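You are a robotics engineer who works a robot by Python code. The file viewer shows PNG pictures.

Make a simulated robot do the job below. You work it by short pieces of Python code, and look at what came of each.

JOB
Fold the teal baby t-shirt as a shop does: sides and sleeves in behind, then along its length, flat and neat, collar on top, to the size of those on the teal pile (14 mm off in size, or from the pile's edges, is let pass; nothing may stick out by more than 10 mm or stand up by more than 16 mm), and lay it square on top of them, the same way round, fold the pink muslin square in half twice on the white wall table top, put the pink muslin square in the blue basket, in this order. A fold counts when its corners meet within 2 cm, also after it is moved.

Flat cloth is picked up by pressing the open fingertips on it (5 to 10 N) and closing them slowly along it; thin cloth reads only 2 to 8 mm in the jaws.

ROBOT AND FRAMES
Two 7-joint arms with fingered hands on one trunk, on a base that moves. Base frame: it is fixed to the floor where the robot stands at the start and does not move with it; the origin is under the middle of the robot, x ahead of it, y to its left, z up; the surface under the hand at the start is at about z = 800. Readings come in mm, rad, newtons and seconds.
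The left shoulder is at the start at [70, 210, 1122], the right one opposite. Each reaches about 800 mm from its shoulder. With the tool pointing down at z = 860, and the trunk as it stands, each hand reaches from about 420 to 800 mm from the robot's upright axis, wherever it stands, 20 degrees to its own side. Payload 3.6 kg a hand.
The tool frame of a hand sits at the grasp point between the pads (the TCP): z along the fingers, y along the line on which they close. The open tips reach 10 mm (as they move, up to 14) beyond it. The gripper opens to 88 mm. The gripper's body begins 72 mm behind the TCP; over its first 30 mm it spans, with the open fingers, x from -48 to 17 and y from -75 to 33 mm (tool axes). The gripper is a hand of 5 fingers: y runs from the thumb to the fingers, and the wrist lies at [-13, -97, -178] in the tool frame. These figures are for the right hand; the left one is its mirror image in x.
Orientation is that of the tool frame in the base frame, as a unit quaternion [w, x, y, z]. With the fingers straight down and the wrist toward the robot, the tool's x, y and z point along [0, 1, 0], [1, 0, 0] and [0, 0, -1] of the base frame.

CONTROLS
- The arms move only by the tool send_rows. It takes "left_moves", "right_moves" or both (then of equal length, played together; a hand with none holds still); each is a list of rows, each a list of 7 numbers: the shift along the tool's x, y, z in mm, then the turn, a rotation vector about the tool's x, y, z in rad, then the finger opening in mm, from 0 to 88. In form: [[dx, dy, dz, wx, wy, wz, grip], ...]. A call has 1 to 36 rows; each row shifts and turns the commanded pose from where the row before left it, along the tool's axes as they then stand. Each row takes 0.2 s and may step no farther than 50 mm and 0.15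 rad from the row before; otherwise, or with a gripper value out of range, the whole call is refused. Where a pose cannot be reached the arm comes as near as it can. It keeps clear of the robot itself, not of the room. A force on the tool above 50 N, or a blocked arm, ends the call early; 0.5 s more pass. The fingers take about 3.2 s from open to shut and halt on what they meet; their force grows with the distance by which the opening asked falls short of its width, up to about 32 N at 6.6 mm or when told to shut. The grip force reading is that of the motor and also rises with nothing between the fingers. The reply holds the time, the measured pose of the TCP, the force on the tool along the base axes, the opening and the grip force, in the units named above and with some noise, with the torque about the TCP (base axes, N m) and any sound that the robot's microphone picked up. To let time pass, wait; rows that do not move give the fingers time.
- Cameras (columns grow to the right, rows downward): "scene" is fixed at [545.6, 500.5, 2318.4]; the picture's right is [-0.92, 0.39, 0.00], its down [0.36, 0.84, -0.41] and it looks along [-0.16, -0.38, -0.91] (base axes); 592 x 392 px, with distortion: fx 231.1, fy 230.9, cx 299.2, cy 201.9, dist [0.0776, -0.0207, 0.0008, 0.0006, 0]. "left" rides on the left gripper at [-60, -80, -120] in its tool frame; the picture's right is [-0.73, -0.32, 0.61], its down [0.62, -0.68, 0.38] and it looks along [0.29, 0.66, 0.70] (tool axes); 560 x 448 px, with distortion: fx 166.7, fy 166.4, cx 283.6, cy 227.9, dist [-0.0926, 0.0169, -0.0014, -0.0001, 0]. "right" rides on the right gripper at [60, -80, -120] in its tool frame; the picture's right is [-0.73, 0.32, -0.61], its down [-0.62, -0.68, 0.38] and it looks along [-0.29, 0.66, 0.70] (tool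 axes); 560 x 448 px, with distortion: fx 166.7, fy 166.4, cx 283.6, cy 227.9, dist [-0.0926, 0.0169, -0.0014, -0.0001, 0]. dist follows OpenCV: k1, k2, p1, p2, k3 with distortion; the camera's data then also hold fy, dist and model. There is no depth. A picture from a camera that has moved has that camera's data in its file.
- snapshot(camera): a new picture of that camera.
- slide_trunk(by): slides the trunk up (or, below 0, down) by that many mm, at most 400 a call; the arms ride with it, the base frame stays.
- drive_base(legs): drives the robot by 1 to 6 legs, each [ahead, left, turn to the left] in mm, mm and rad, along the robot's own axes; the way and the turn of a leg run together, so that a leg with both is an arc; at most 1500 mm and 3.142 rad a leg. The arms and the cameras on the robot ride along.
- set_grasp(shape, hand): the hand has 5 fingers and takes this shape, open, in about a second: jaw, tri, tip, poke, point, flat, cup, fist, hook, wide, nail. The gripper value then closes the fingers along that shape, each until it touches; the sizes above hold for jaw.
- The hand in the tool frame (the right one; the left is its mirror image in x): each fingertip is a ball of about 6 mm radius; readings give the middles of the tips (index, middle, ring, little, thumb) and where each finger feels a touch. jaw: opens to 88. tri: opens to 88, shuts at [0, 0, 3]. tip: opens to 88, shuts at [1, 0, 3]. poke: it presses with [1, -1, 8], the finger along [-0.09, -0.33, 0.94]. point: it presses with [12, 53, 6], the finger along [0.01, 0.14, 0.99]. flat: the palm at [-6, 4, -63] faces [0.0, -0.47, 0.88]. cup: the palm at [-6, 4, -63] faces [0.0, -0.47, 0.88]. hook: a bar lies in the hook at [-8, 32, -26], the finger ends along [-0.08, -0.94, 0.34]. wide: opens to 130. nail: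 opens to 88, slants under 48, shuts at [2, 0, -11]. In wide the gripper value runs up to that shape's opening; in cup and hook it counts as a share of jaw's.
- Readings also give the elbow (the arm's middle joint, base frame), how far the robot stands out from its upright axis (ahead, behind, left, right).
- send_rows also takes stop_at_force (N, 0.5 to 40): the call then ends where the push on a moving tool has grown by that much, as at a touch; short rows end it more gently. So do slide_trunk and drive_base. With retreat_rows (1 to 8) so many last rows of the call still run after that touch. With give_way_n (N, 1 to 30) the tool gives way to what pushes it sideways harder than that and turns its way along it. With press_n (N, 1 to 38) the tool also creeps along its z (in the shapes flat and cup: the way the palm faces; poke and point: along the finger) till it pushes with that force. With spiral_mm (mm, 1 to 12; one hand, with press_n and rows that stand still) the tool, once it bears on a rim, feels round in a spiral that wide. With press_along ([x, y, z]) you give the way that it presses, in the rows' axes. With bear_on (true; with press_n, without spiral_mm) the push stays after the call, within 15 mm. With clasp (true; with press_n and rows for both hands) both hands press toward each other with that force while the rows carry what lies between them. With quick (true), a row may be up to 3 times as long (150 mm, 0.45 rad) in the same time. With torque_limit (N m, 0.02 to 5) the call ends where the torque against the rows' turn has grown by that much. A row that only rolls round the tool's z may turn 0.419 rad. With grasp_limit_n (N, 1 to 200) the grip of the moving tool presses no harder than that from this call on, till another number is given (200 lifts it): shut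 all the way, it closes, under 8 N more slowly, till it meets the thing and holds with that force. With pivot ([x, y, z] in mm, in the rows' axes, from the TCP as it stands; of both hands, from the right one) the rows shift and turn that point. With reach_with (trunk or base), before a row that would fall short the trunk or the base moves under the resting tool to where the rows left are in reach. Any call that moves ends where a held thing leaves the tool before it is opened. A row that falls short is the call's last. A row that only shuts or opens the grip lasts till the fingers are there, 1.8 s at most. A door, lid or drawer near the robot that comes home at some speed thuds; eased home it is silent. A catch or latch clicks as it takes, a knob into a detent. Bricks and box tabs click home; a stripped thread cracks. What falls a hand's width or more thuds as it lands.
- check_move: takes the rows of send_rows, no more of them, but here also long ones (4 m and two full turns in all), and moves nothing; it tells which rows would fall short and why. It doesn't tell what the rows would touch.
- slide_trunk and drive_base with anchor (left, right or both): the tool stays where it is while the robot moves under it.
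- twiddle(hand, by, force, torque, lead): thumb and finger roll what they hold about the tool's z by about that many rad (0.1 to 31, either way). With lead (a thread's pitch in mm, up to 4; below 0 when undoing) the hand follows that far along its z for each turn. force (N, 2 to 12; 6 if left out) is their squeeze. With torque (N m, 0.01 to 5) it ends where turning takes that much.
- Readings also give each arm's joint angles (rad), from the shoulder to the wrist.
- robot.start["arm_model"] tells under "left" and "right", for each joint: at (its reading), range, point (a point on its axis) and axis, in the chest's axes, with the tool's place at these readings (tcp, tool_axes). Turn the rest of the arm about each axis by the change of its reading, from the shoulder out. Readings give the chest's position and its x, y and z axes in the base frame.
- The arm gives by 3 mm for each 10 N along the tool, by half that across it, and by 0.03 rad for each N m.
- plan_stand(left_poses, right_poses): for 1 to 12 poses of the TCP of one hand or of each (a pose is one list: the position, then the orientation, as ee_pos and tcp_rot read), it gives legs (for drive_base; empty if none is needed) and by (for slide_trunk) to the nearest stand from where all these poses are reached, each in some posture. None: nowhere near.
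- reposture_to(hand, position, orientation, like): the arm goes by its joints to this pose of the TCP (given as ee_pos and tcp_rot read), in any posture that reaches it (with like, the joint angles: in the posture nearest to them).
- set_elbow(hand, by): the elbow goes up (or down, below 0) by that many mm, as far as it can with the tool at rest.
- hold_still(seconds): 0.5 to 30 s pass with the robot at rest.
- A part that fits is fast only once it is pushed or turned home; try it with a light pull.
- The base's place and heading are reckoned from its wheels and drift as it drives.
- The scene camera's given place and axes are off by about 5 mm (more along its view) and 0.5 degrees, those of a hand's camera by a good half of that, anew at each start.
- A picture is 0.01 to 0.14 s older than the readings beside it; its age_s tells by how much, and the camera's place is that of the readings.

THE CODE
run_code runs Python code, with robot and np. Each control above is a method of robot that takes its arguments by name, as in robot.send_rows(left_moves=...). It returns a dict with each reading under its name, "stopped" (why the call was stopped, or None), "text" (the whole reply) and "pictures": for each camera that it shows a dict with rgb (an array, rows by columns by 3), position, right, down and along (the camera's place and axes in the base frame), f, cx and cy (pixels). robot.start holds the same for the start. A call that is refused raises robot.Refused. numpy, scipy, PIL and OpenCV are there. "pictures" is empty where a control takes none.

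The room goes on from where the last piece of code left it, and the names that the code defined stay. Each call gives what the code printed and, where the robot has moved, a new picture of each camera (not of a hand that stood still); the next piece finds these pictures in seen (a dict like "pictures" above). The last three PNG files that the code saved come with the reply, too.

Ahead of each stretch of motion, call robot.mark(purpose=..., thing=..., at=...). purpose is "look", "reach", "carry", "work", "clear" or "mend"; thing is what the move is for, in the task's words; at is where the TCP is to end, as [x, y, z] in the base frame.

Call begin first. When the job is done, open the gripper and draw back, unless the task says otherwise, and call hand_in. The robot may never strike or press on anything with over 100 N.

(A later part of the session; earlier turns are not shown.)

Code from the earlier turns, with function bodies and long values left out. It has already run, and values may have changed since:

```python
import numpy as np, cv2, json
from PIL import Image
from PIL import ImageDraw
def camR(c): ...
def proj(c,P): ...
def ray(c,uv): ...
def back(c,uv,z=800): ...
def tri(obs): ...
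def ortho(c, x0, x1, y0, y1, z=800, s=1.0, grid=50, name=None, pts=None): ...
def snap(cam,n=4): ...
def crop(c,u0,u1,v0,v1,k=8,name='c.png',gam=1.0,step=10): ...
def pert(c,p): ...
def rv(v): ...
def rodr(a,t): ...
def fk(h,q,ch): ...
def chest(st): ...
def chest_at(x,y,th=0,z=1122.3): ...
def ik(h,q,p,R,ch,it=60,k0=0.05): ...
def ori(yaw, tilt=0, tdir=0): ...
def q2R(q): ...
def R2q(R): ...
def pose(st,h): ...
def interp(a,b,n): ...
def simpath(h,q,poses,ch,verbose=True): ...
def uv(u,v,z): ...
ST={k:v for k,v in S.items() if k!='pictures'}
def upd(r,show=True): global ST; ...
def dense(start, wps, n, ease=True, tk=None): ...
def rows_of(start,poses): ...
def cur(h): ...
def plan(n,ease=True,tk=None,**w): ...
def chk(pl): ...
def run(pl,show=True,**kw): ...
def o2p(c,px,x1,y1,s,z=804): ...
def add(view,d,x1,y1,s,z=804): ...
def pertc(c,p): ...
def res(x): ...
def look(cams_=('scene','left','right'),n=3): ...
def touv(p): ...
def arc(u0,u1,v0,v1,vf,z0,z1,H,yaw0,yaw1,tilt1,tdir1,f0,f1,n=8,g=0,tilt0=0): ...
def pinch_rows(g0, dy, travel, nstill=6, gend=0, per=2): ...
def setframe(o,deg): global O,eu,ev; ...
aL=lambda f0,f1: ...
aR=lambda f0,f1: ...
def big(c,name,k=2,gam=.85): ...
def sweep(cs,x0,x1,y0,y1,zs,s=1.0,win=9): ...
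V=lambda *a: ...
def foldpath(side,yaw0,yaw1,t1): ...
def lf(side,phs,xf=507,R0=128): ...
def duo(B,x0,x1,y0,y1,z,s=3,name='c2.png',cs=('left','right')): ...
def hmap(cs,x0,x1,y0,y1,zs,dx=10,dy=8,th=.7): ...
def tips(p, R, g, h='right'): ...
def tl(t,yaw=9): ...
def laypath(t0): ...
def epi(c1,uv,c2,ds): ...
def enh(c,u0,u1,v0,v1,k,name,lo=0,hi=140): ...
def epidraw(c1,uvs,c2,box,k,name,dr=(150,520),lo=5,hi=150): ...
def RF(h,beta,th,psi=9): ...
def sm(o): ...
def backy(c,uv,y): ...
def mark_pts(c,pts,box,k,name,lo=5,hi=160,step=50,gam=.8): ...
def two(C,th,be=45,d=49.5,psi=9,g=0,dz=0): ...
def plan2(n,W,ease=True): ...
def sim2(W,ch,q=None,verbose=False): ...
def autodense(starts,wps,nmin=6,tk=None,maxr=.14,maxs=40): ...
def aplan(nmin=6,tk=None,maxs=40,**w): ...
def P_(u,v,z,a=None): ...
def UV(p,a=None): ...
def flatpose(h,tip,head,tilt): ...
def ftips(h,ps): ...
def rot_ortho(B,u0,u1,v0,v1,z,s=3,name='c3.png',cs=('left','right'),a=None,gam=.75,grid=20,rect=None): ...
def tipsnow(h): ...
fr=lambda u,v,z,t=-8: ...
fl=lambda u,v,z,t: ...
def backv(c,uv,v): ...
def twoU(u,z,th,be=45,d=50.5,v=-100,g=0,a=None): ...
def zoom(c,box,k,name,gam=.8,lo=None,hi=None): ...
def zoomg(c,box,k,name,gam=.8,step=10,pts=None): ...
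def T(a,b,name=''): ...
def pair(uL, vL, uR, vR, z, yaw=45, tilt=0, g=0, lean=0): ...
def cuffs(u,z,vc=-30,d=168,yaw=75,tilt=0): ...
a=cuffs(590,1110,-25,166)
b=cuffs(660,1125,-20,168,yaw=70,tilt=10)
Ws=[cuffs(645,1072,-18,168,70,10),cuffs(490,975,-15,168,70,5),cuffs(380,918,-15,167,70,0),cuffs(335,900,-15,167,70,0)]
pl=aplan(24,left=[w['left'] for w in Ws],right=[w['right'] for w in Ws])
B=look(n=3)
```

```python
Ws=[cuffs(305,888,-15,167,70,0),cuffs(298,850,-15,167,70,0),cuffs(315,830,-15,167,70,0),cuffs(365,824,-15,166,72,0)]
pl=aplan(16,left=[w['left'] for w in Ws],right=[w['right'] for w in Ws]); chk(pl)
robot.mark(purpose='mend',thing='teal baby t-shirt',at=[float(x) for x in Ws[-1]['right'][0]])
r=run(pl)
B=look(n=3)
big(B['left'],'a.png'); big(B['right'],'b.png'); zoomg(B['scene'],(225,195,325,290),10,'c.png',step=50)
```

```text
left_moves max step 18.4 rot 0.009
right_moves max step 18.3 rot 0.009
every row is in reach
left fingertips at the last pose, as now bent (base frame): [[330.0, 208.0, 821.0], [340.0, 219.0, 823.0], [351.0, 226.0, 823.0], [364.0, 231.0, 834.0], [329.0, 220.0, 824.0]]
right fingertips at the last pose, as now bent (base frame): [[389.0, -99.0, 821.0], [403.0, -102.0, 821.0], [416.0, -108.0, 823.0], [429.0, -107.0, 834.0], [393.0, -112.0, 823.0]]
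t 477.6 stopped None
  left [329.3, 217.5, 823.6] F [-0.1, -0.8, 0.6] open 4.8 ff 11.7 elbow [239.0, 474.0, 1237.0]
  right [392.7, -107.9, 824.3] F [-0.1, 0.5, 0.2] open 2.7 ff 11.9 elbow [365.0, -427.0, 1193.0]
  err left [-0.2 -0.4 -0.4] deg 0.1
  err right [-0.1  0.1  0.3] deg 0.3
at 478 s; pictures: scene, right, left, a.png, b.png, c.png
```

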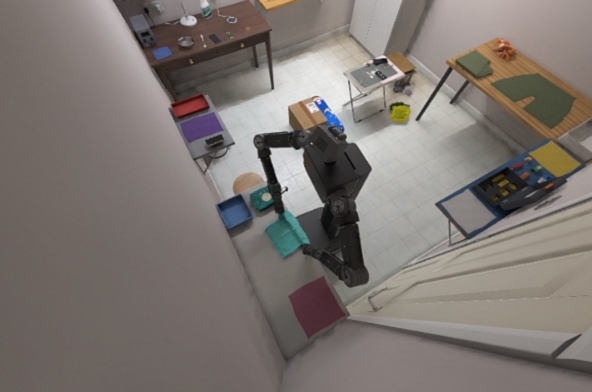

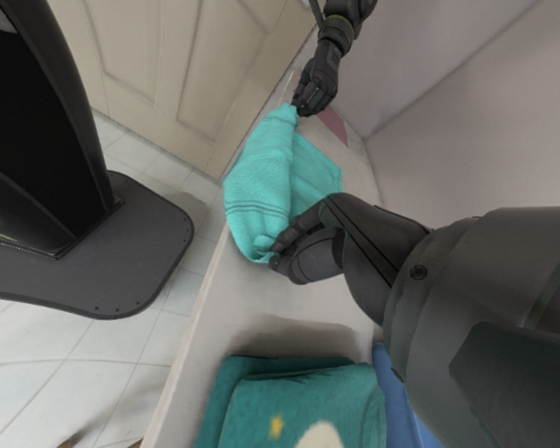

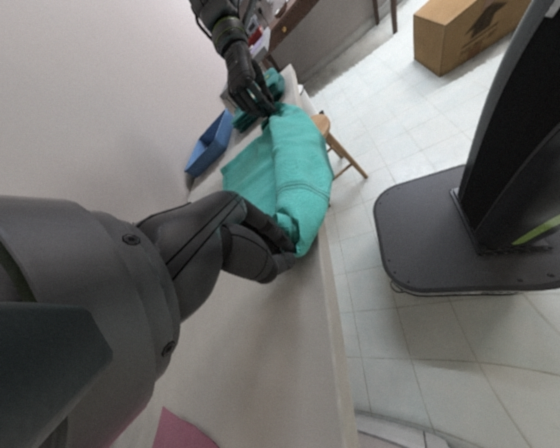

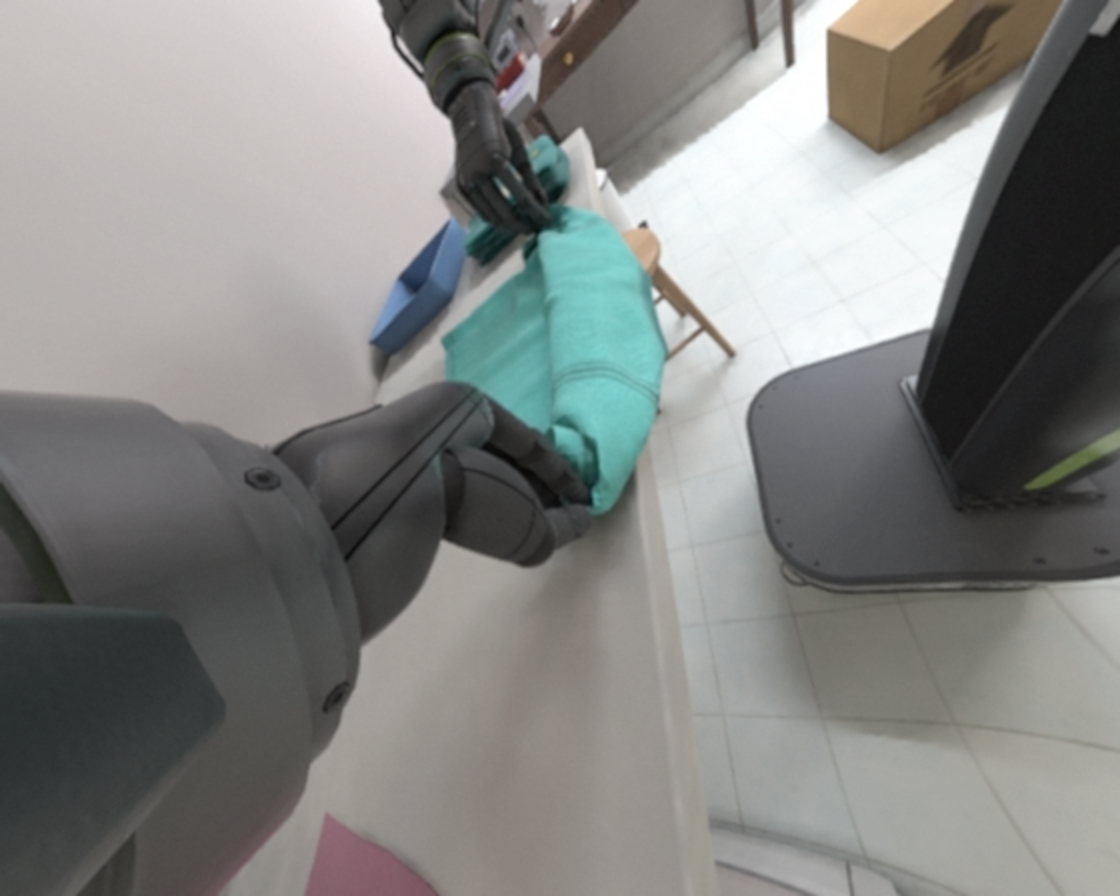

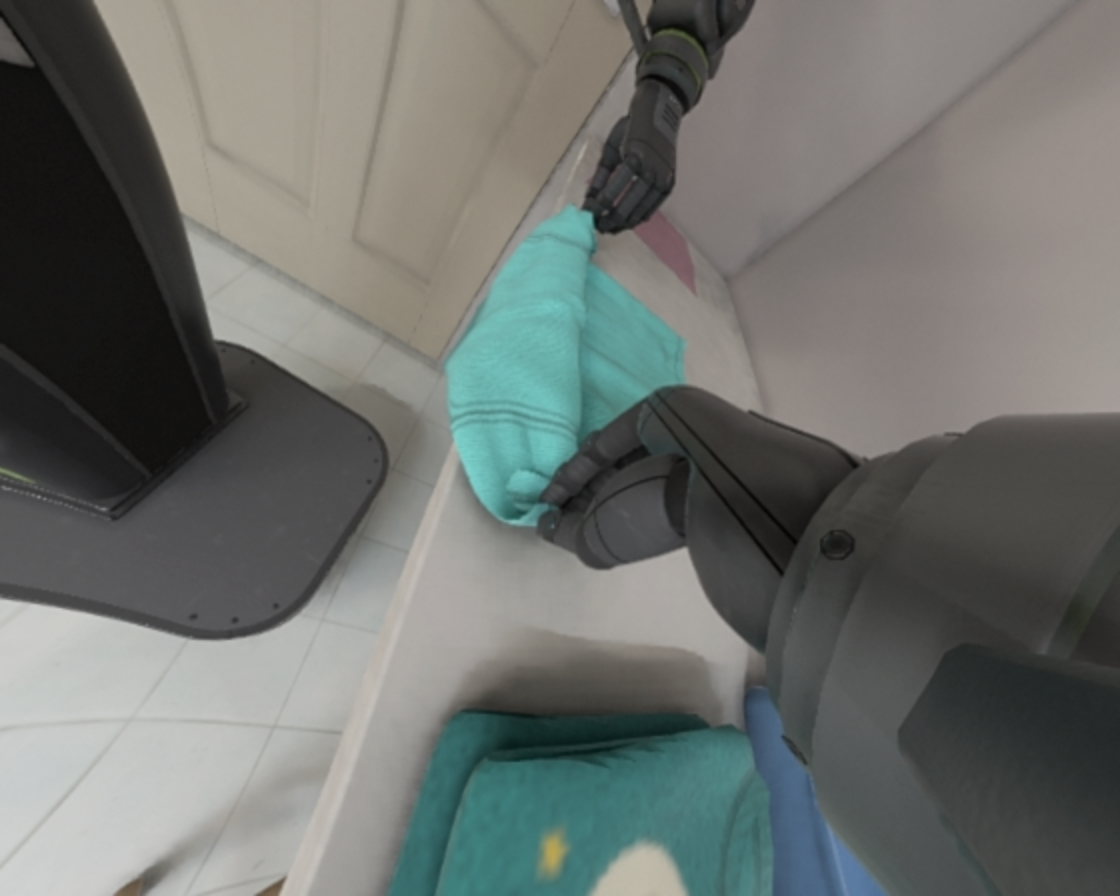

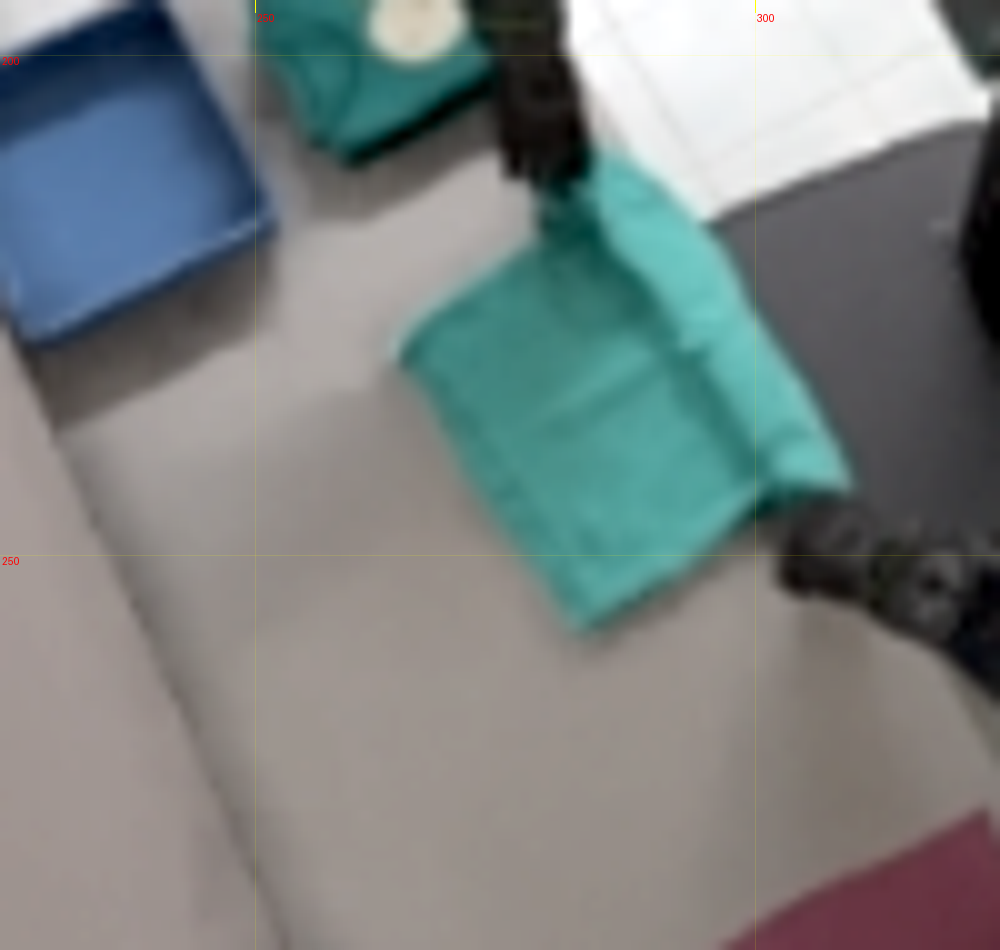

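```python
hr=UV(back(B['scene'],np.array([[264.5,230]]),803)[0]); hl=UV(back(B['scene'],np.array([[283,257.5]]),803)[0]); print(hr,hl)
a=cuffs(365,824,-15,168,72); b=cuffs(367,850,-15,180,70); c=pair(460,125,460,-155,890,58); d=pair(hl[0]-22,hl[1]-20,hr[0]-22,hr[1]+20,875,45)
pl=aplan(20,tk=[0,1.6,2.5,3.8,5],left=[(a['left'][0],a['left'][1],30),(b['left'][0],b['left'][1],34),(c['left'][0],c['left'][1],28),(d['left'][0],d['left'][1],20)],right=[(a['right'][0],a['right'][1],30),(b['right'][0],b['right'][1],34),(c['right'][0],c['right'][1],28),(d['right'][0],d['right'][1],20)]); chk(pl)
robot.mark(purpose='mend',thing='hem of the teal baby t-shirt',at=[float(x) for x in d['right'][0]])
r=run(pl)
B=look(n=4)
big(B['left'],'a.png'); big(B['right'],'b.png'); rot_ortho(B,280,640,-230,200,805,s=1.4,name='c3.png',cs=('left','right','scene'))
```

```text
[ 532.9 -133.3  803. ] [526.5  93.  803. ]
left_moves max step 39.7 rot 0.064
right_moves max step 39.1 rot 0.064
every row is in reach
left fingertips at the last pose, as now bent (base frame): [[487.0, 160.0, 872.0], [491.0, 174.0, 874.0], [497.0, 186.0, 874.0], [506.0, 196.0, 885.0], [480.0, 169.0, 875.0]]
right fingertips at the last pose, as now bent (base frame): [[523.0, -3.0, 872.0], [534.0, -12.0, 872.0], [543.0, -23.0, 874.0], [555.0, -28.0, 885.0], [521.0, -16.0, 874.0]]
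t 483.5 stopped None
  left [482.0, 168.7, 875.3] F [0.0, 0.4, 1.5] open 21.4 ff 0.0 elbow [310.0, 444.0, 1232.0]
  right [522.6, -12.1, 874.7] F [-0.2, -0.1, 0.6] open 19.0 ff 0.0 elbow [404.0, -357.0, 1174.0]
  err left [0.7 0.7 0.3] deg 0.1
  err right [-0.5  1.6 -0.3] deg 0.2
at 483 s; pictures: scene, right, left, a.png, b.png, c3.png
```

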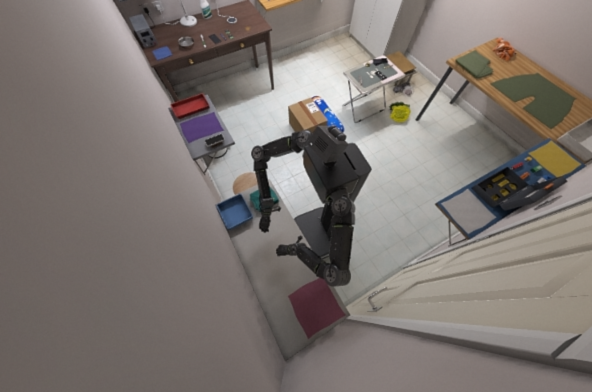

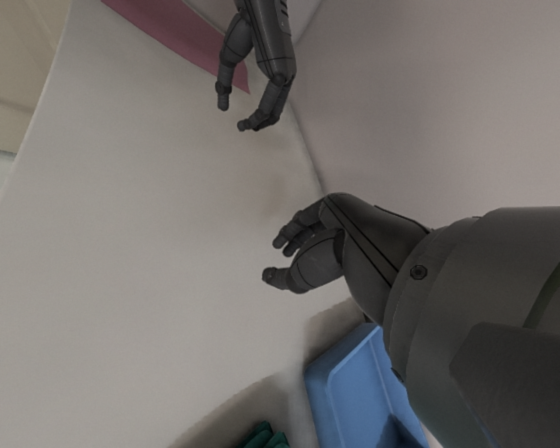

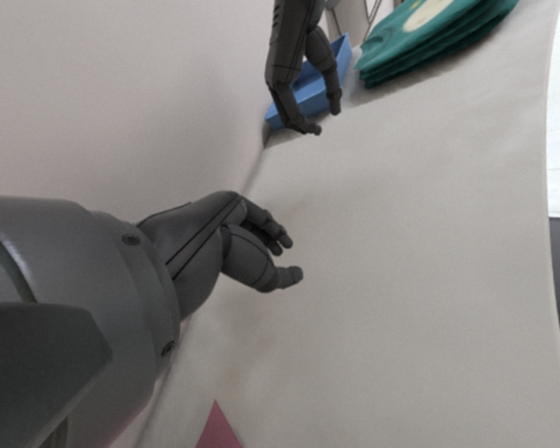

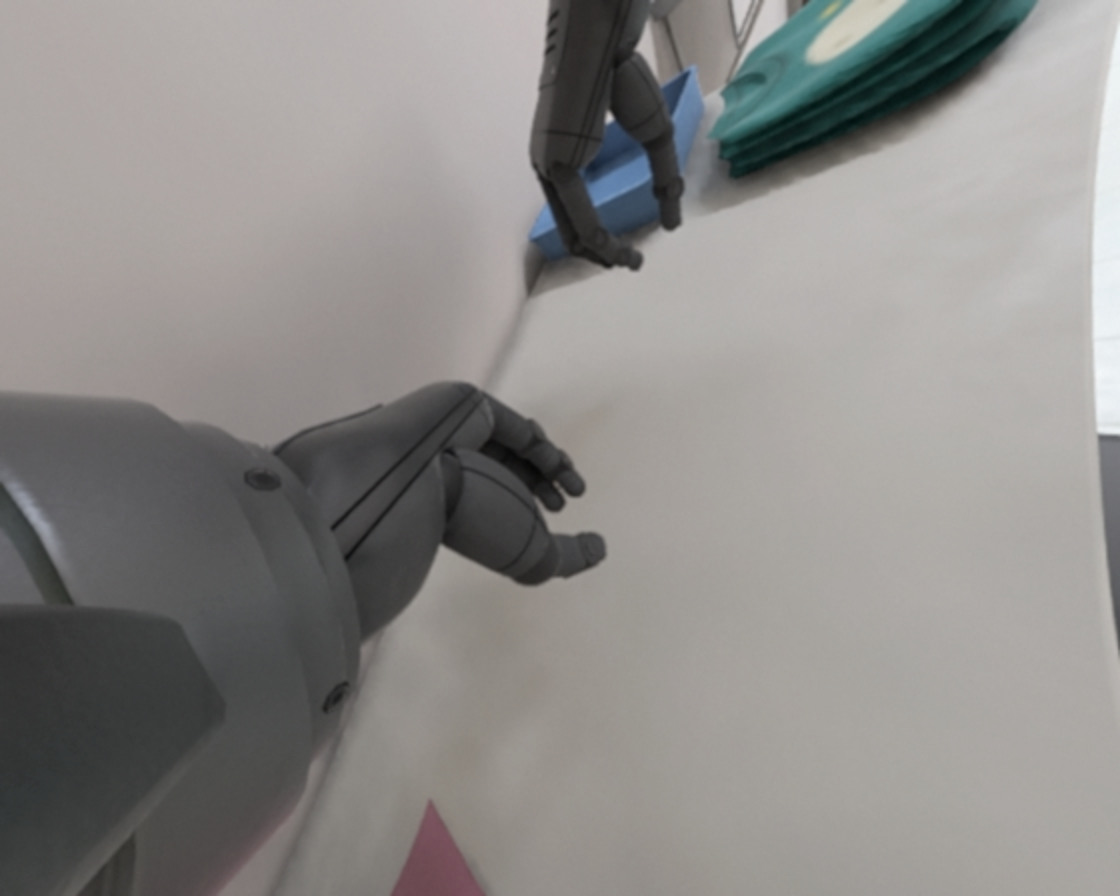

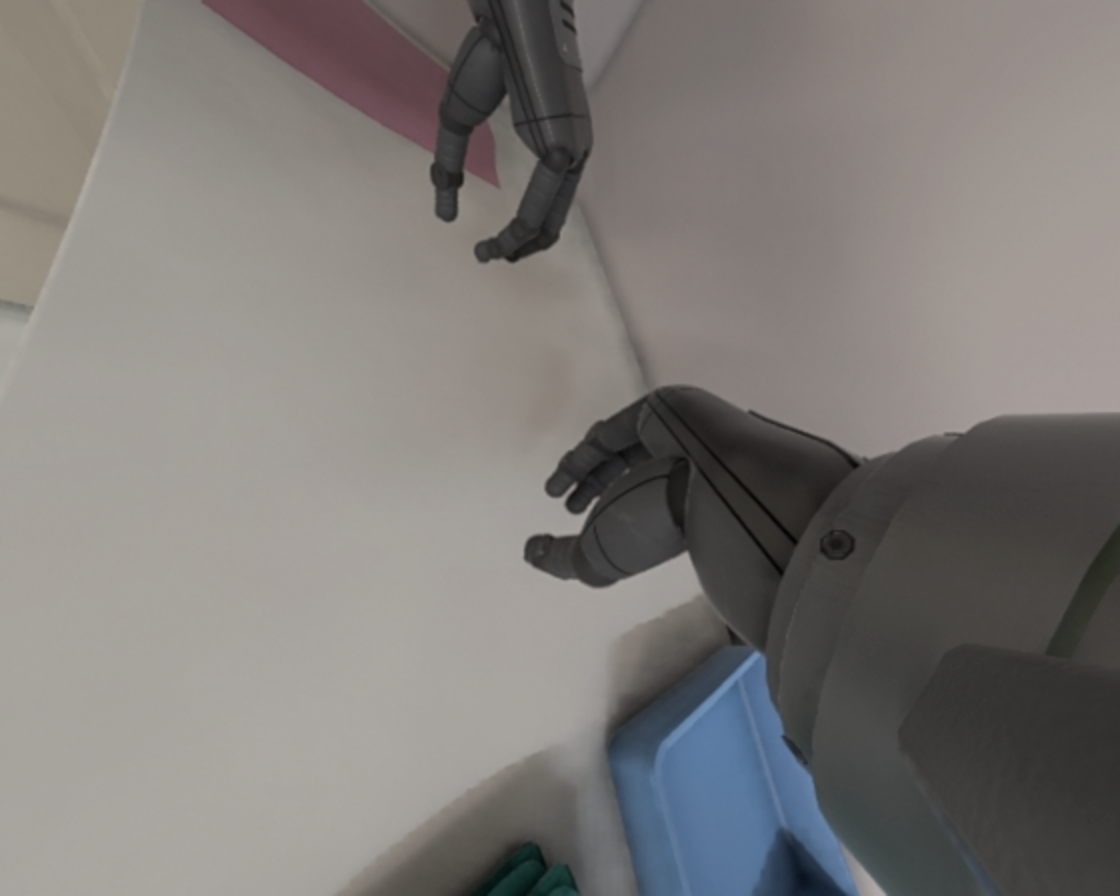

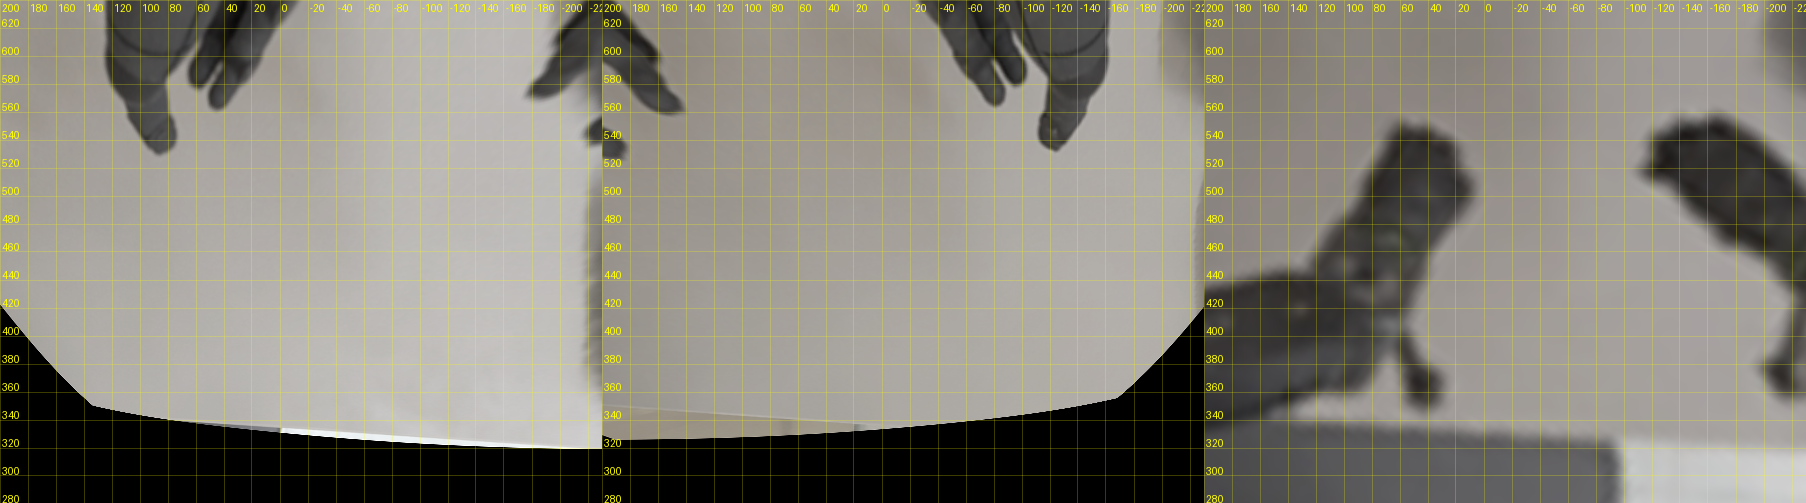

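```python
print(r['text'])
S=B['scene']
zoomg(S,(240,160,380,300),7,'c.png',step=20,gam=.6)
print(robot.start['text'][:3000])
```

```text
t: 483.5
left_ee_pos: [482.0, 168.7, 875.3]
left_tcp_rot: [-0.001, 0.883, 0.469, 0.0]
left_contact_force: [0.0, 0.4, 1.5]
left_ft_torque: [0.02, 0.08, -0.01]
left_opening: 21.4
left_finger_force: 0.0
left_shape: jaw
left_fingertips: [[-4.6, 15.6, 3.2], [8.4, 16.9, 2.8], [23.1, 16.3, -0.2], [35.4, 18.8, -10.0], [-0.6, -17.4, 1.9]]
left_joint angles: [1.08, 1.065, -1.99, 2.035, 0.133, -0.571, 1.197]
left_elbow: [310.0, 444.0, 1232.0]
right_ee_pos: [522.6, -12.1, 874.7]
right_tcp_rot: [0.0, 0.291, 0.957, 0.0]
right_contact_force: [-0.2, -0.1, 0.6]
right_ft_torque: [-0.02, -0.04, -0.03]
right_opening: 19.0
right_finger_force: 0.0
right_shape: jaw
right_fingertips: [[5.2, 15.8, 3.3], [-9.3, 16.1, 2.6], [-22.6, 16.1, 0.2], [-35.8, 17.6, -9.8], [-0.5, -17.0, 3.2]]
right_joint angles: [1.033, 0.513, -1.798, 1.731, 0.578, -0.635, 0.67]
right_elbow: [404.0, -357.0, 1174.0]
left joints allow a turn about the tool's z of: [0.524, -0.873]
right joints allow a turn about the tool's z of: [0.873, -0.349]
trunk travel left (down, up): [-859.0, 81.0]
robot x, y, heading: [98.3, -20.9, 0.005]
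stands out: [480.0, 270.0, 540.0, 400.0]
chest position: [98.4, -21.2, 1323.0]
chest axes: [[1.0, 0.0026, -0.0025], [-0.0026, 1.0, -0.0007], [0.0025, 0.0007, 1.0]]
t: 0.0
left_ee_pos: [350.7, 416.5, 1096.1]
left_tcp_rot: [0.001, 0.706, 0.708, -0.001]
left_contact_force: [0.0, 0.0, 0.0]
left_ft_torque: [0.0, 0.0, 0.0]
left_opening: 87.7
left_finger_force: 0.1
left_shape: jaw
left_fingertips: [[-5.5, 48.6, 2.2], [8.7, 50.3, 3.0], [22.7, 49.9, 0.3], [36.0, 48.0, -16.5], [-0.6, -49.6, 0.7]]
left_joint angles: [0.887, 2.15, -0.59, 2.208, 1.899, -1.023, 0.302]
left_elbow: [-34.0, 476.0, 1239.0]
right_ee_pos: [465.3, -0.5, 1063.4]
right_tcp_rot: [0.0, 0.707, 0.707, 0.0]
right_contact_force: [0.0, 0.0, 0.0]
right_ft_torque: [0.0, 0.0, 0.0]
right_opening: 87.7
right_finger_force: 0.0
right_shape: jaw
right_fingertips: [[5.1, 49.6, 1.8], [-9.7, 50.0, 2.9], [-23.0, 49.6, -0.5], [-35.3, 47.8, -16.1], [-0.1, -49.3, 0.8]]
right_joint angles: [2.55, 0.223, -2.196, 1.99, 1.681, -0.951, 1.628]
right_elbow: [254.0, -255.0, 1366.0]
trunk travel left (down, up): [-658.0, 282.0]
robot x, y, heading: [-4.7, -0.9, 0.0]
stands out: [530.0, 270.0, 550.0, 320.0]
chest position: [1.7, 1.6, 1122.3]
chest axes: [[1.0, 0.0, -0.0015], [0.0, 1.0, -0.0014], [0.0015, 0.0014, 1.0]]
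at 483 s; pictures: c.png
```

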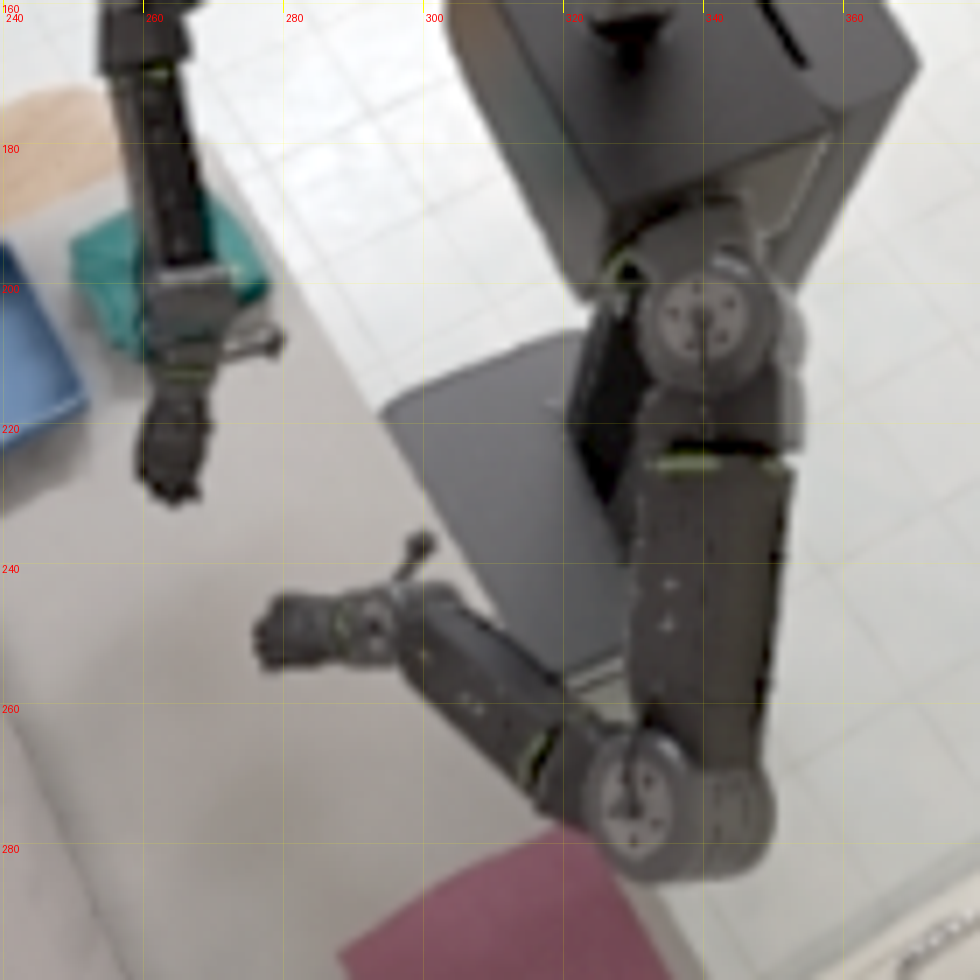

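```python
def floor_ortho(c,x0,x1,y0,y1,z,s,name,grid=200,gam=.7):
    H=int((x1-x0)*s);W=int((y1-y0)*s)
    X=x1-(np.arange(H)+.5)/s; Y=y1-(np.arange(W)+.5)/s
    XX,YY=np.meshgrid(X,Y,indexing='ij'); P=np.stack([XX,YY,np.full_like(XX,z)],-1)
    uv=proj(c,P).astype(np.float32)
    im=cv2.remap((255*(c['rgb']/255.)**gam).astype(np.uint8),uv[...,0],uv[...,1],cv2.INTER_CUBIC)
    J=Image.fromarray(im); d=ImageDraw.Draw(J,'RGBA')
    for x in range(int(np.ceil(x0/grid))*grid,int(x1)+1,grid): d.line([(0,(x1-x)*s),(W,(x1-x)*s)],fill=(255,0,0,70)); d.text((2,(x1-x)*s-11),str(x),fill=(255,0,0,255))
    for y in range(int(np.ceil(y0/grid))*grid,int(y1)+1,grid): d.line([((y1-y)*s,0),((y1-y)*s,H)],fill=(255,0,0,70)); d.text(((y1-y)*s+2,2),str(y),fill=(255,0,0,255))
    J.save(name); return J
floor_ortho(S,-1800,900,-1600,1000,0,.4,'a.png')
Image.fromarray(S['rgb']).resize((592*2,392*2),Image.BICUBIC).save('b.png')
```

```text
at 483 s; pictures: a.png, b.png
```

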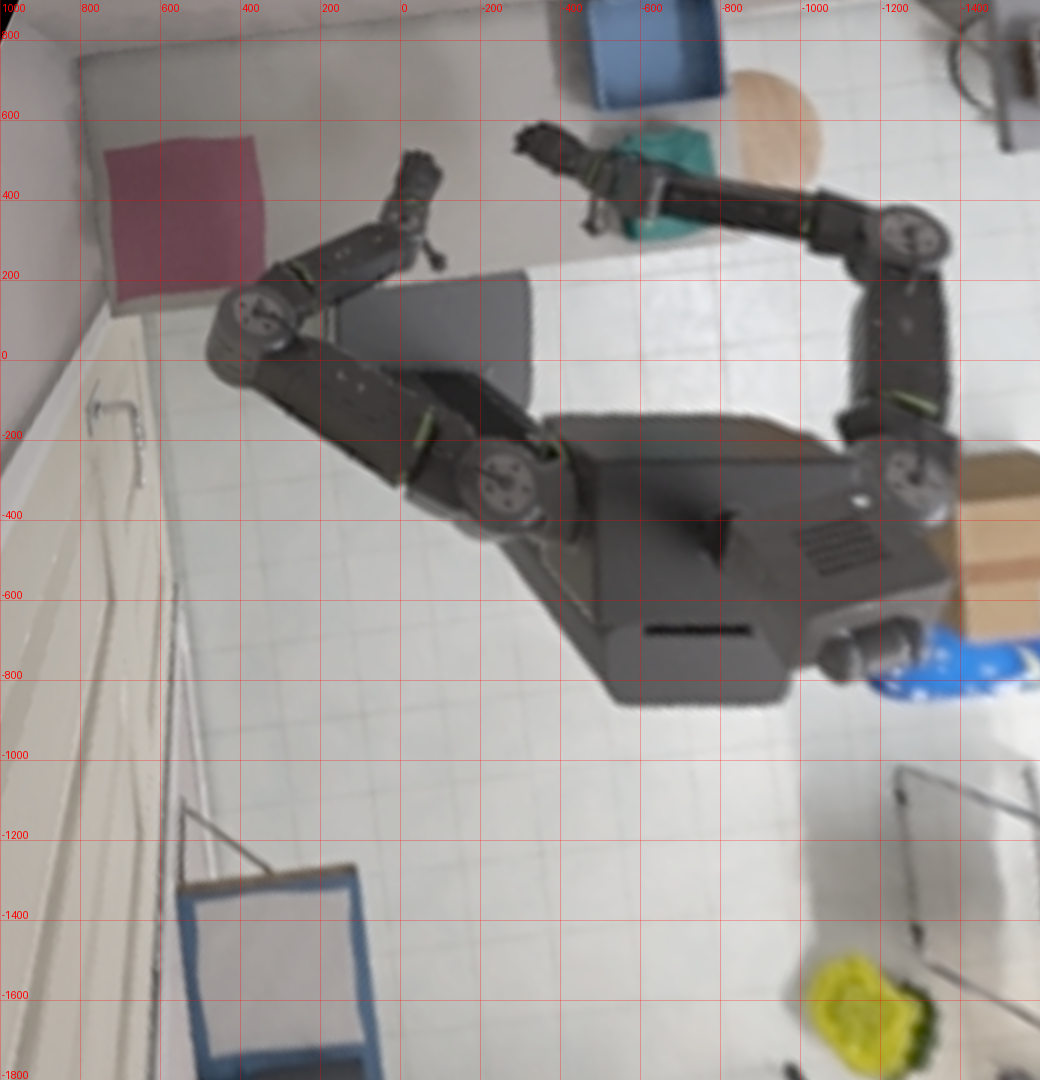

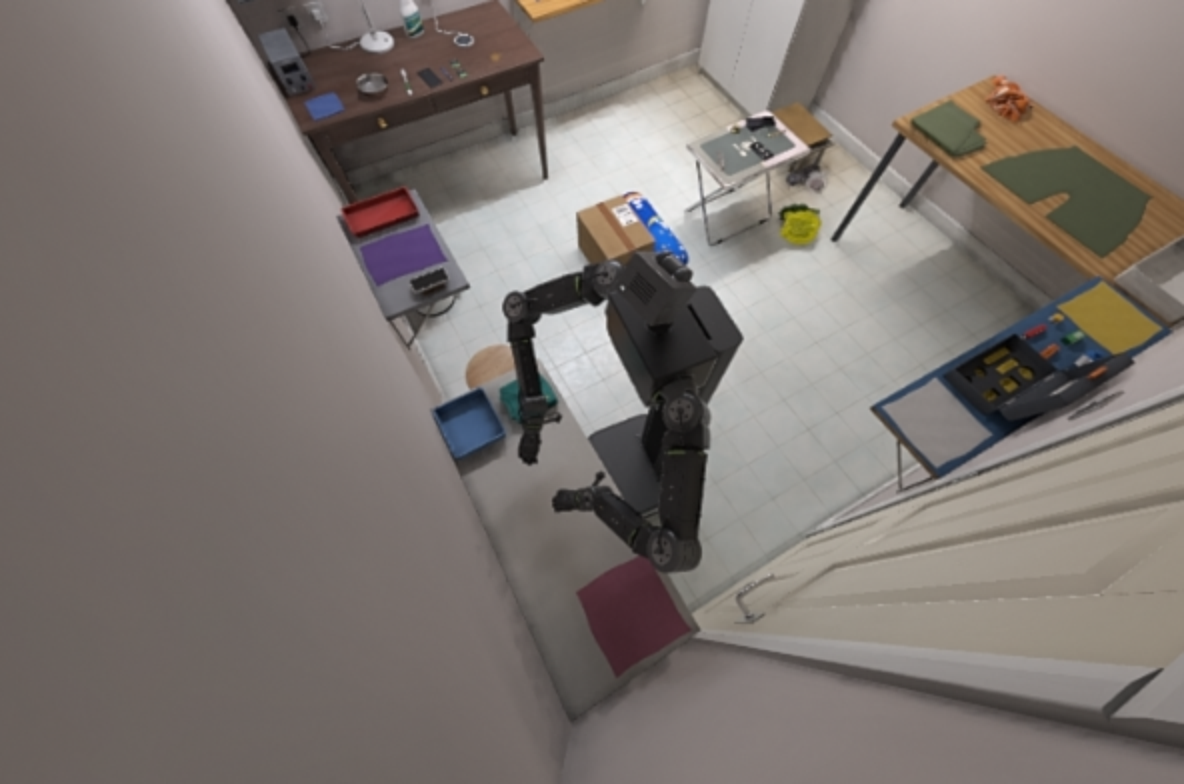

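```python
robot.mark(purpose='mend',thing='fallen teal baby t-shirt',at=[222.,-50.,875.])
r=robot.drive_base(legs=[[-300,-35,0]]); upd(r); print(ST['robot x, y, heading'])
B=look(n=4)
big(B['left'],'a.png'); big(B['right'],'b.png'); zoomg(B['scene'],(240,160,380,300),7,'c.png',step=20,gam=.6)
```

```text
t 486.3 stopped None
  left [180.1, 132.8, 874.3] F [0.2, -0.4, 1.6] open 21.4 ff 0.0 elbow [8.0, 408.0, 1231.0]
  right [220.7, -48.1, 874.4] F [0.4, 0.0, 0.0] open 18.4 ff 0.0 elbow [102.0, -393.0, 1174.0]
[-205.1, -58.6, 0.002]
at 486 s; pictures: scene, right, left, a.png, b.png, c.png
```

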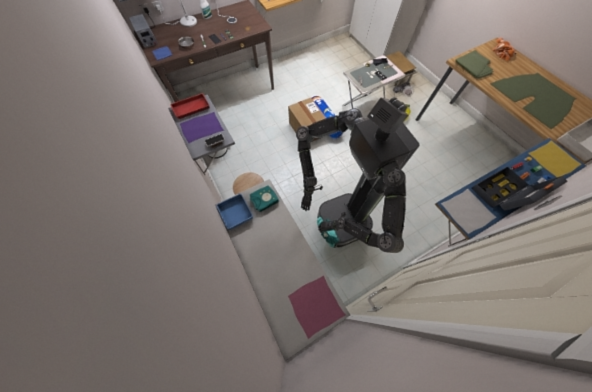

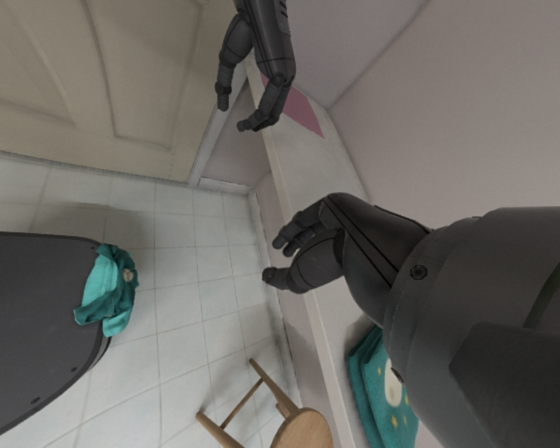

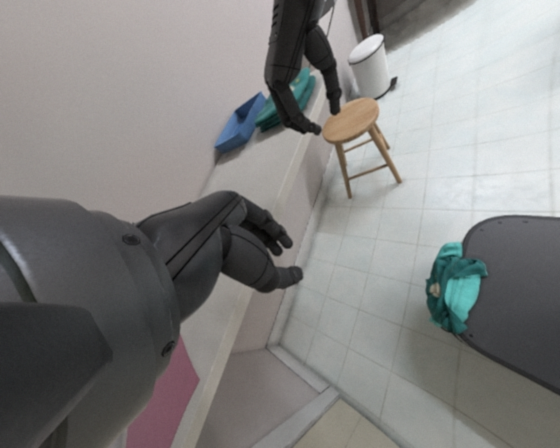

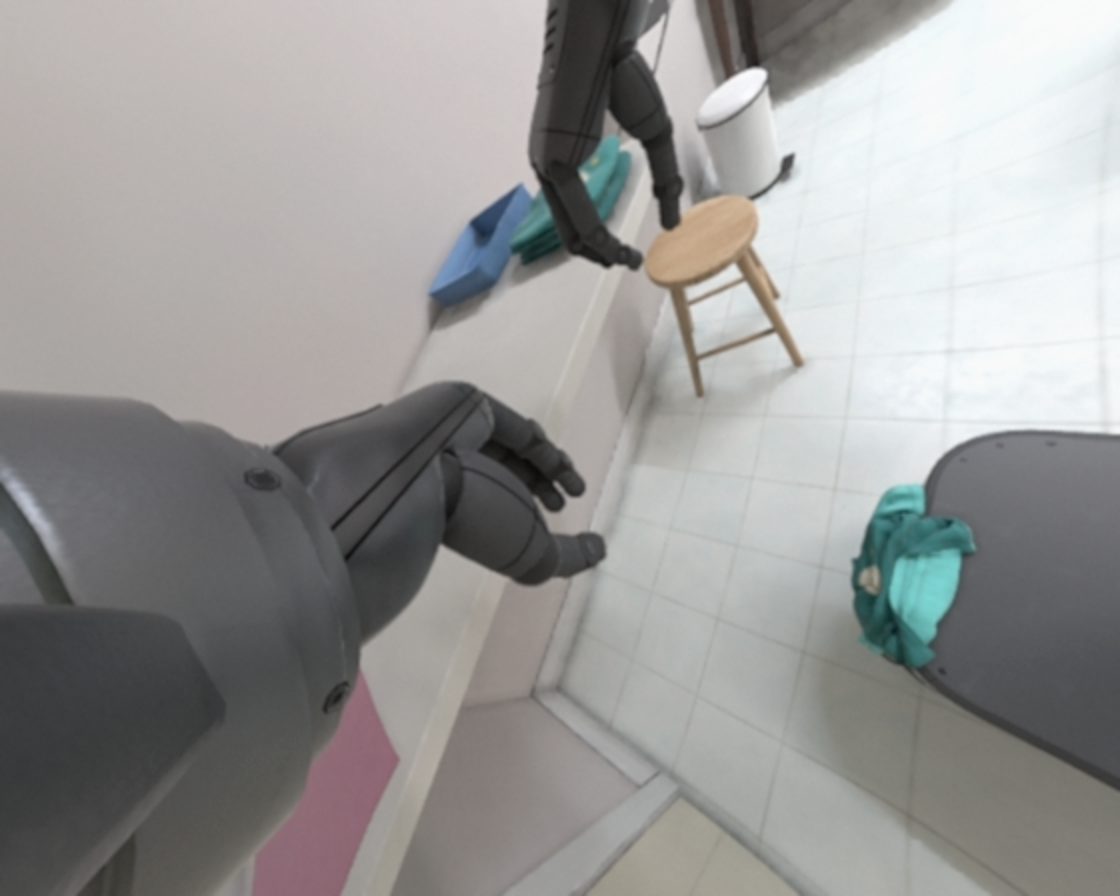

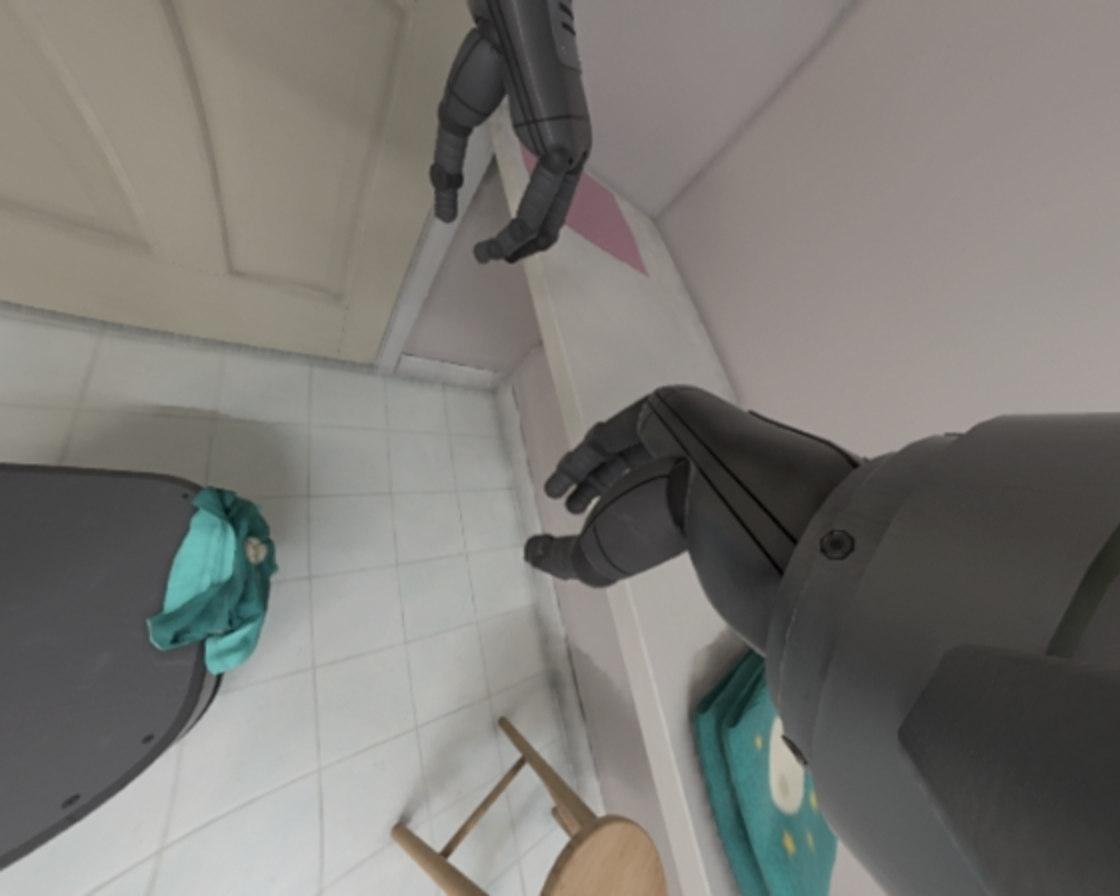

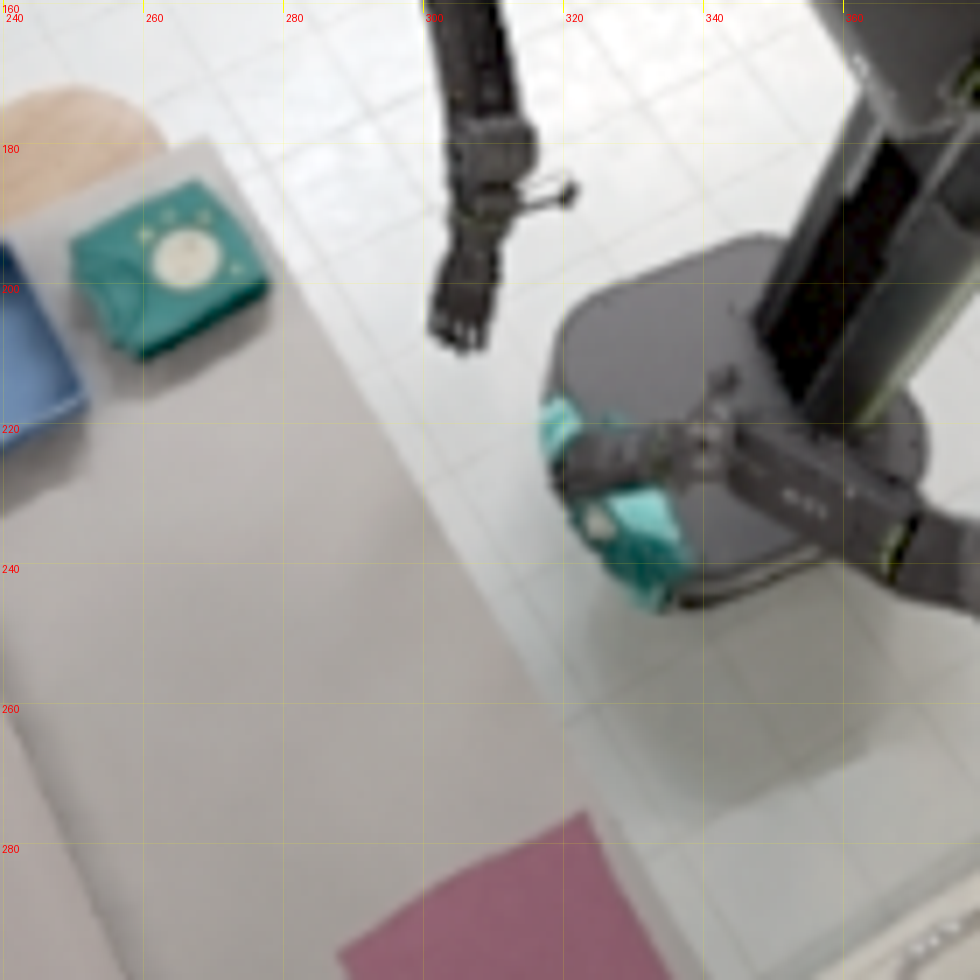

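```python
B=look(n=8); L,R_=B['left'],B['right']
zoomg(L,(415,230,505,345),9,'a.png'); zoomg(R_,(60,230,150,345),9,'b.png')
def TX(a,b,name=''):
    p,e=tri([(L,np.array(a,float)),(R_,np.array(b,float))]); print(name,np.round(p,0),e); return p
TX((434.5,289),(128,275),'moon')
TX((471,335.5),(93,248),'screw left')
TX((481.5,229.5),(74,369),'screw right')
TX((486,275),(75,310),'corner')
```

```text
moon [ 55.  39. 265.] [array([-0.4, -0.1]), array([-0.4,  0.1])]
screw left [-56. 130. 244.] [array([-1.3, -0.4]), array([-1.1,  0. ])]
screw right [ -18. -201.  255.] [array([-0.5,  0. ]), array([-0.9,  0.4])]
corner [-53. -57. 248.] [array([-0.8, -0.1]), array([-0.9,  0.2])]
at 486 s; pictures: a.png, b.png
```

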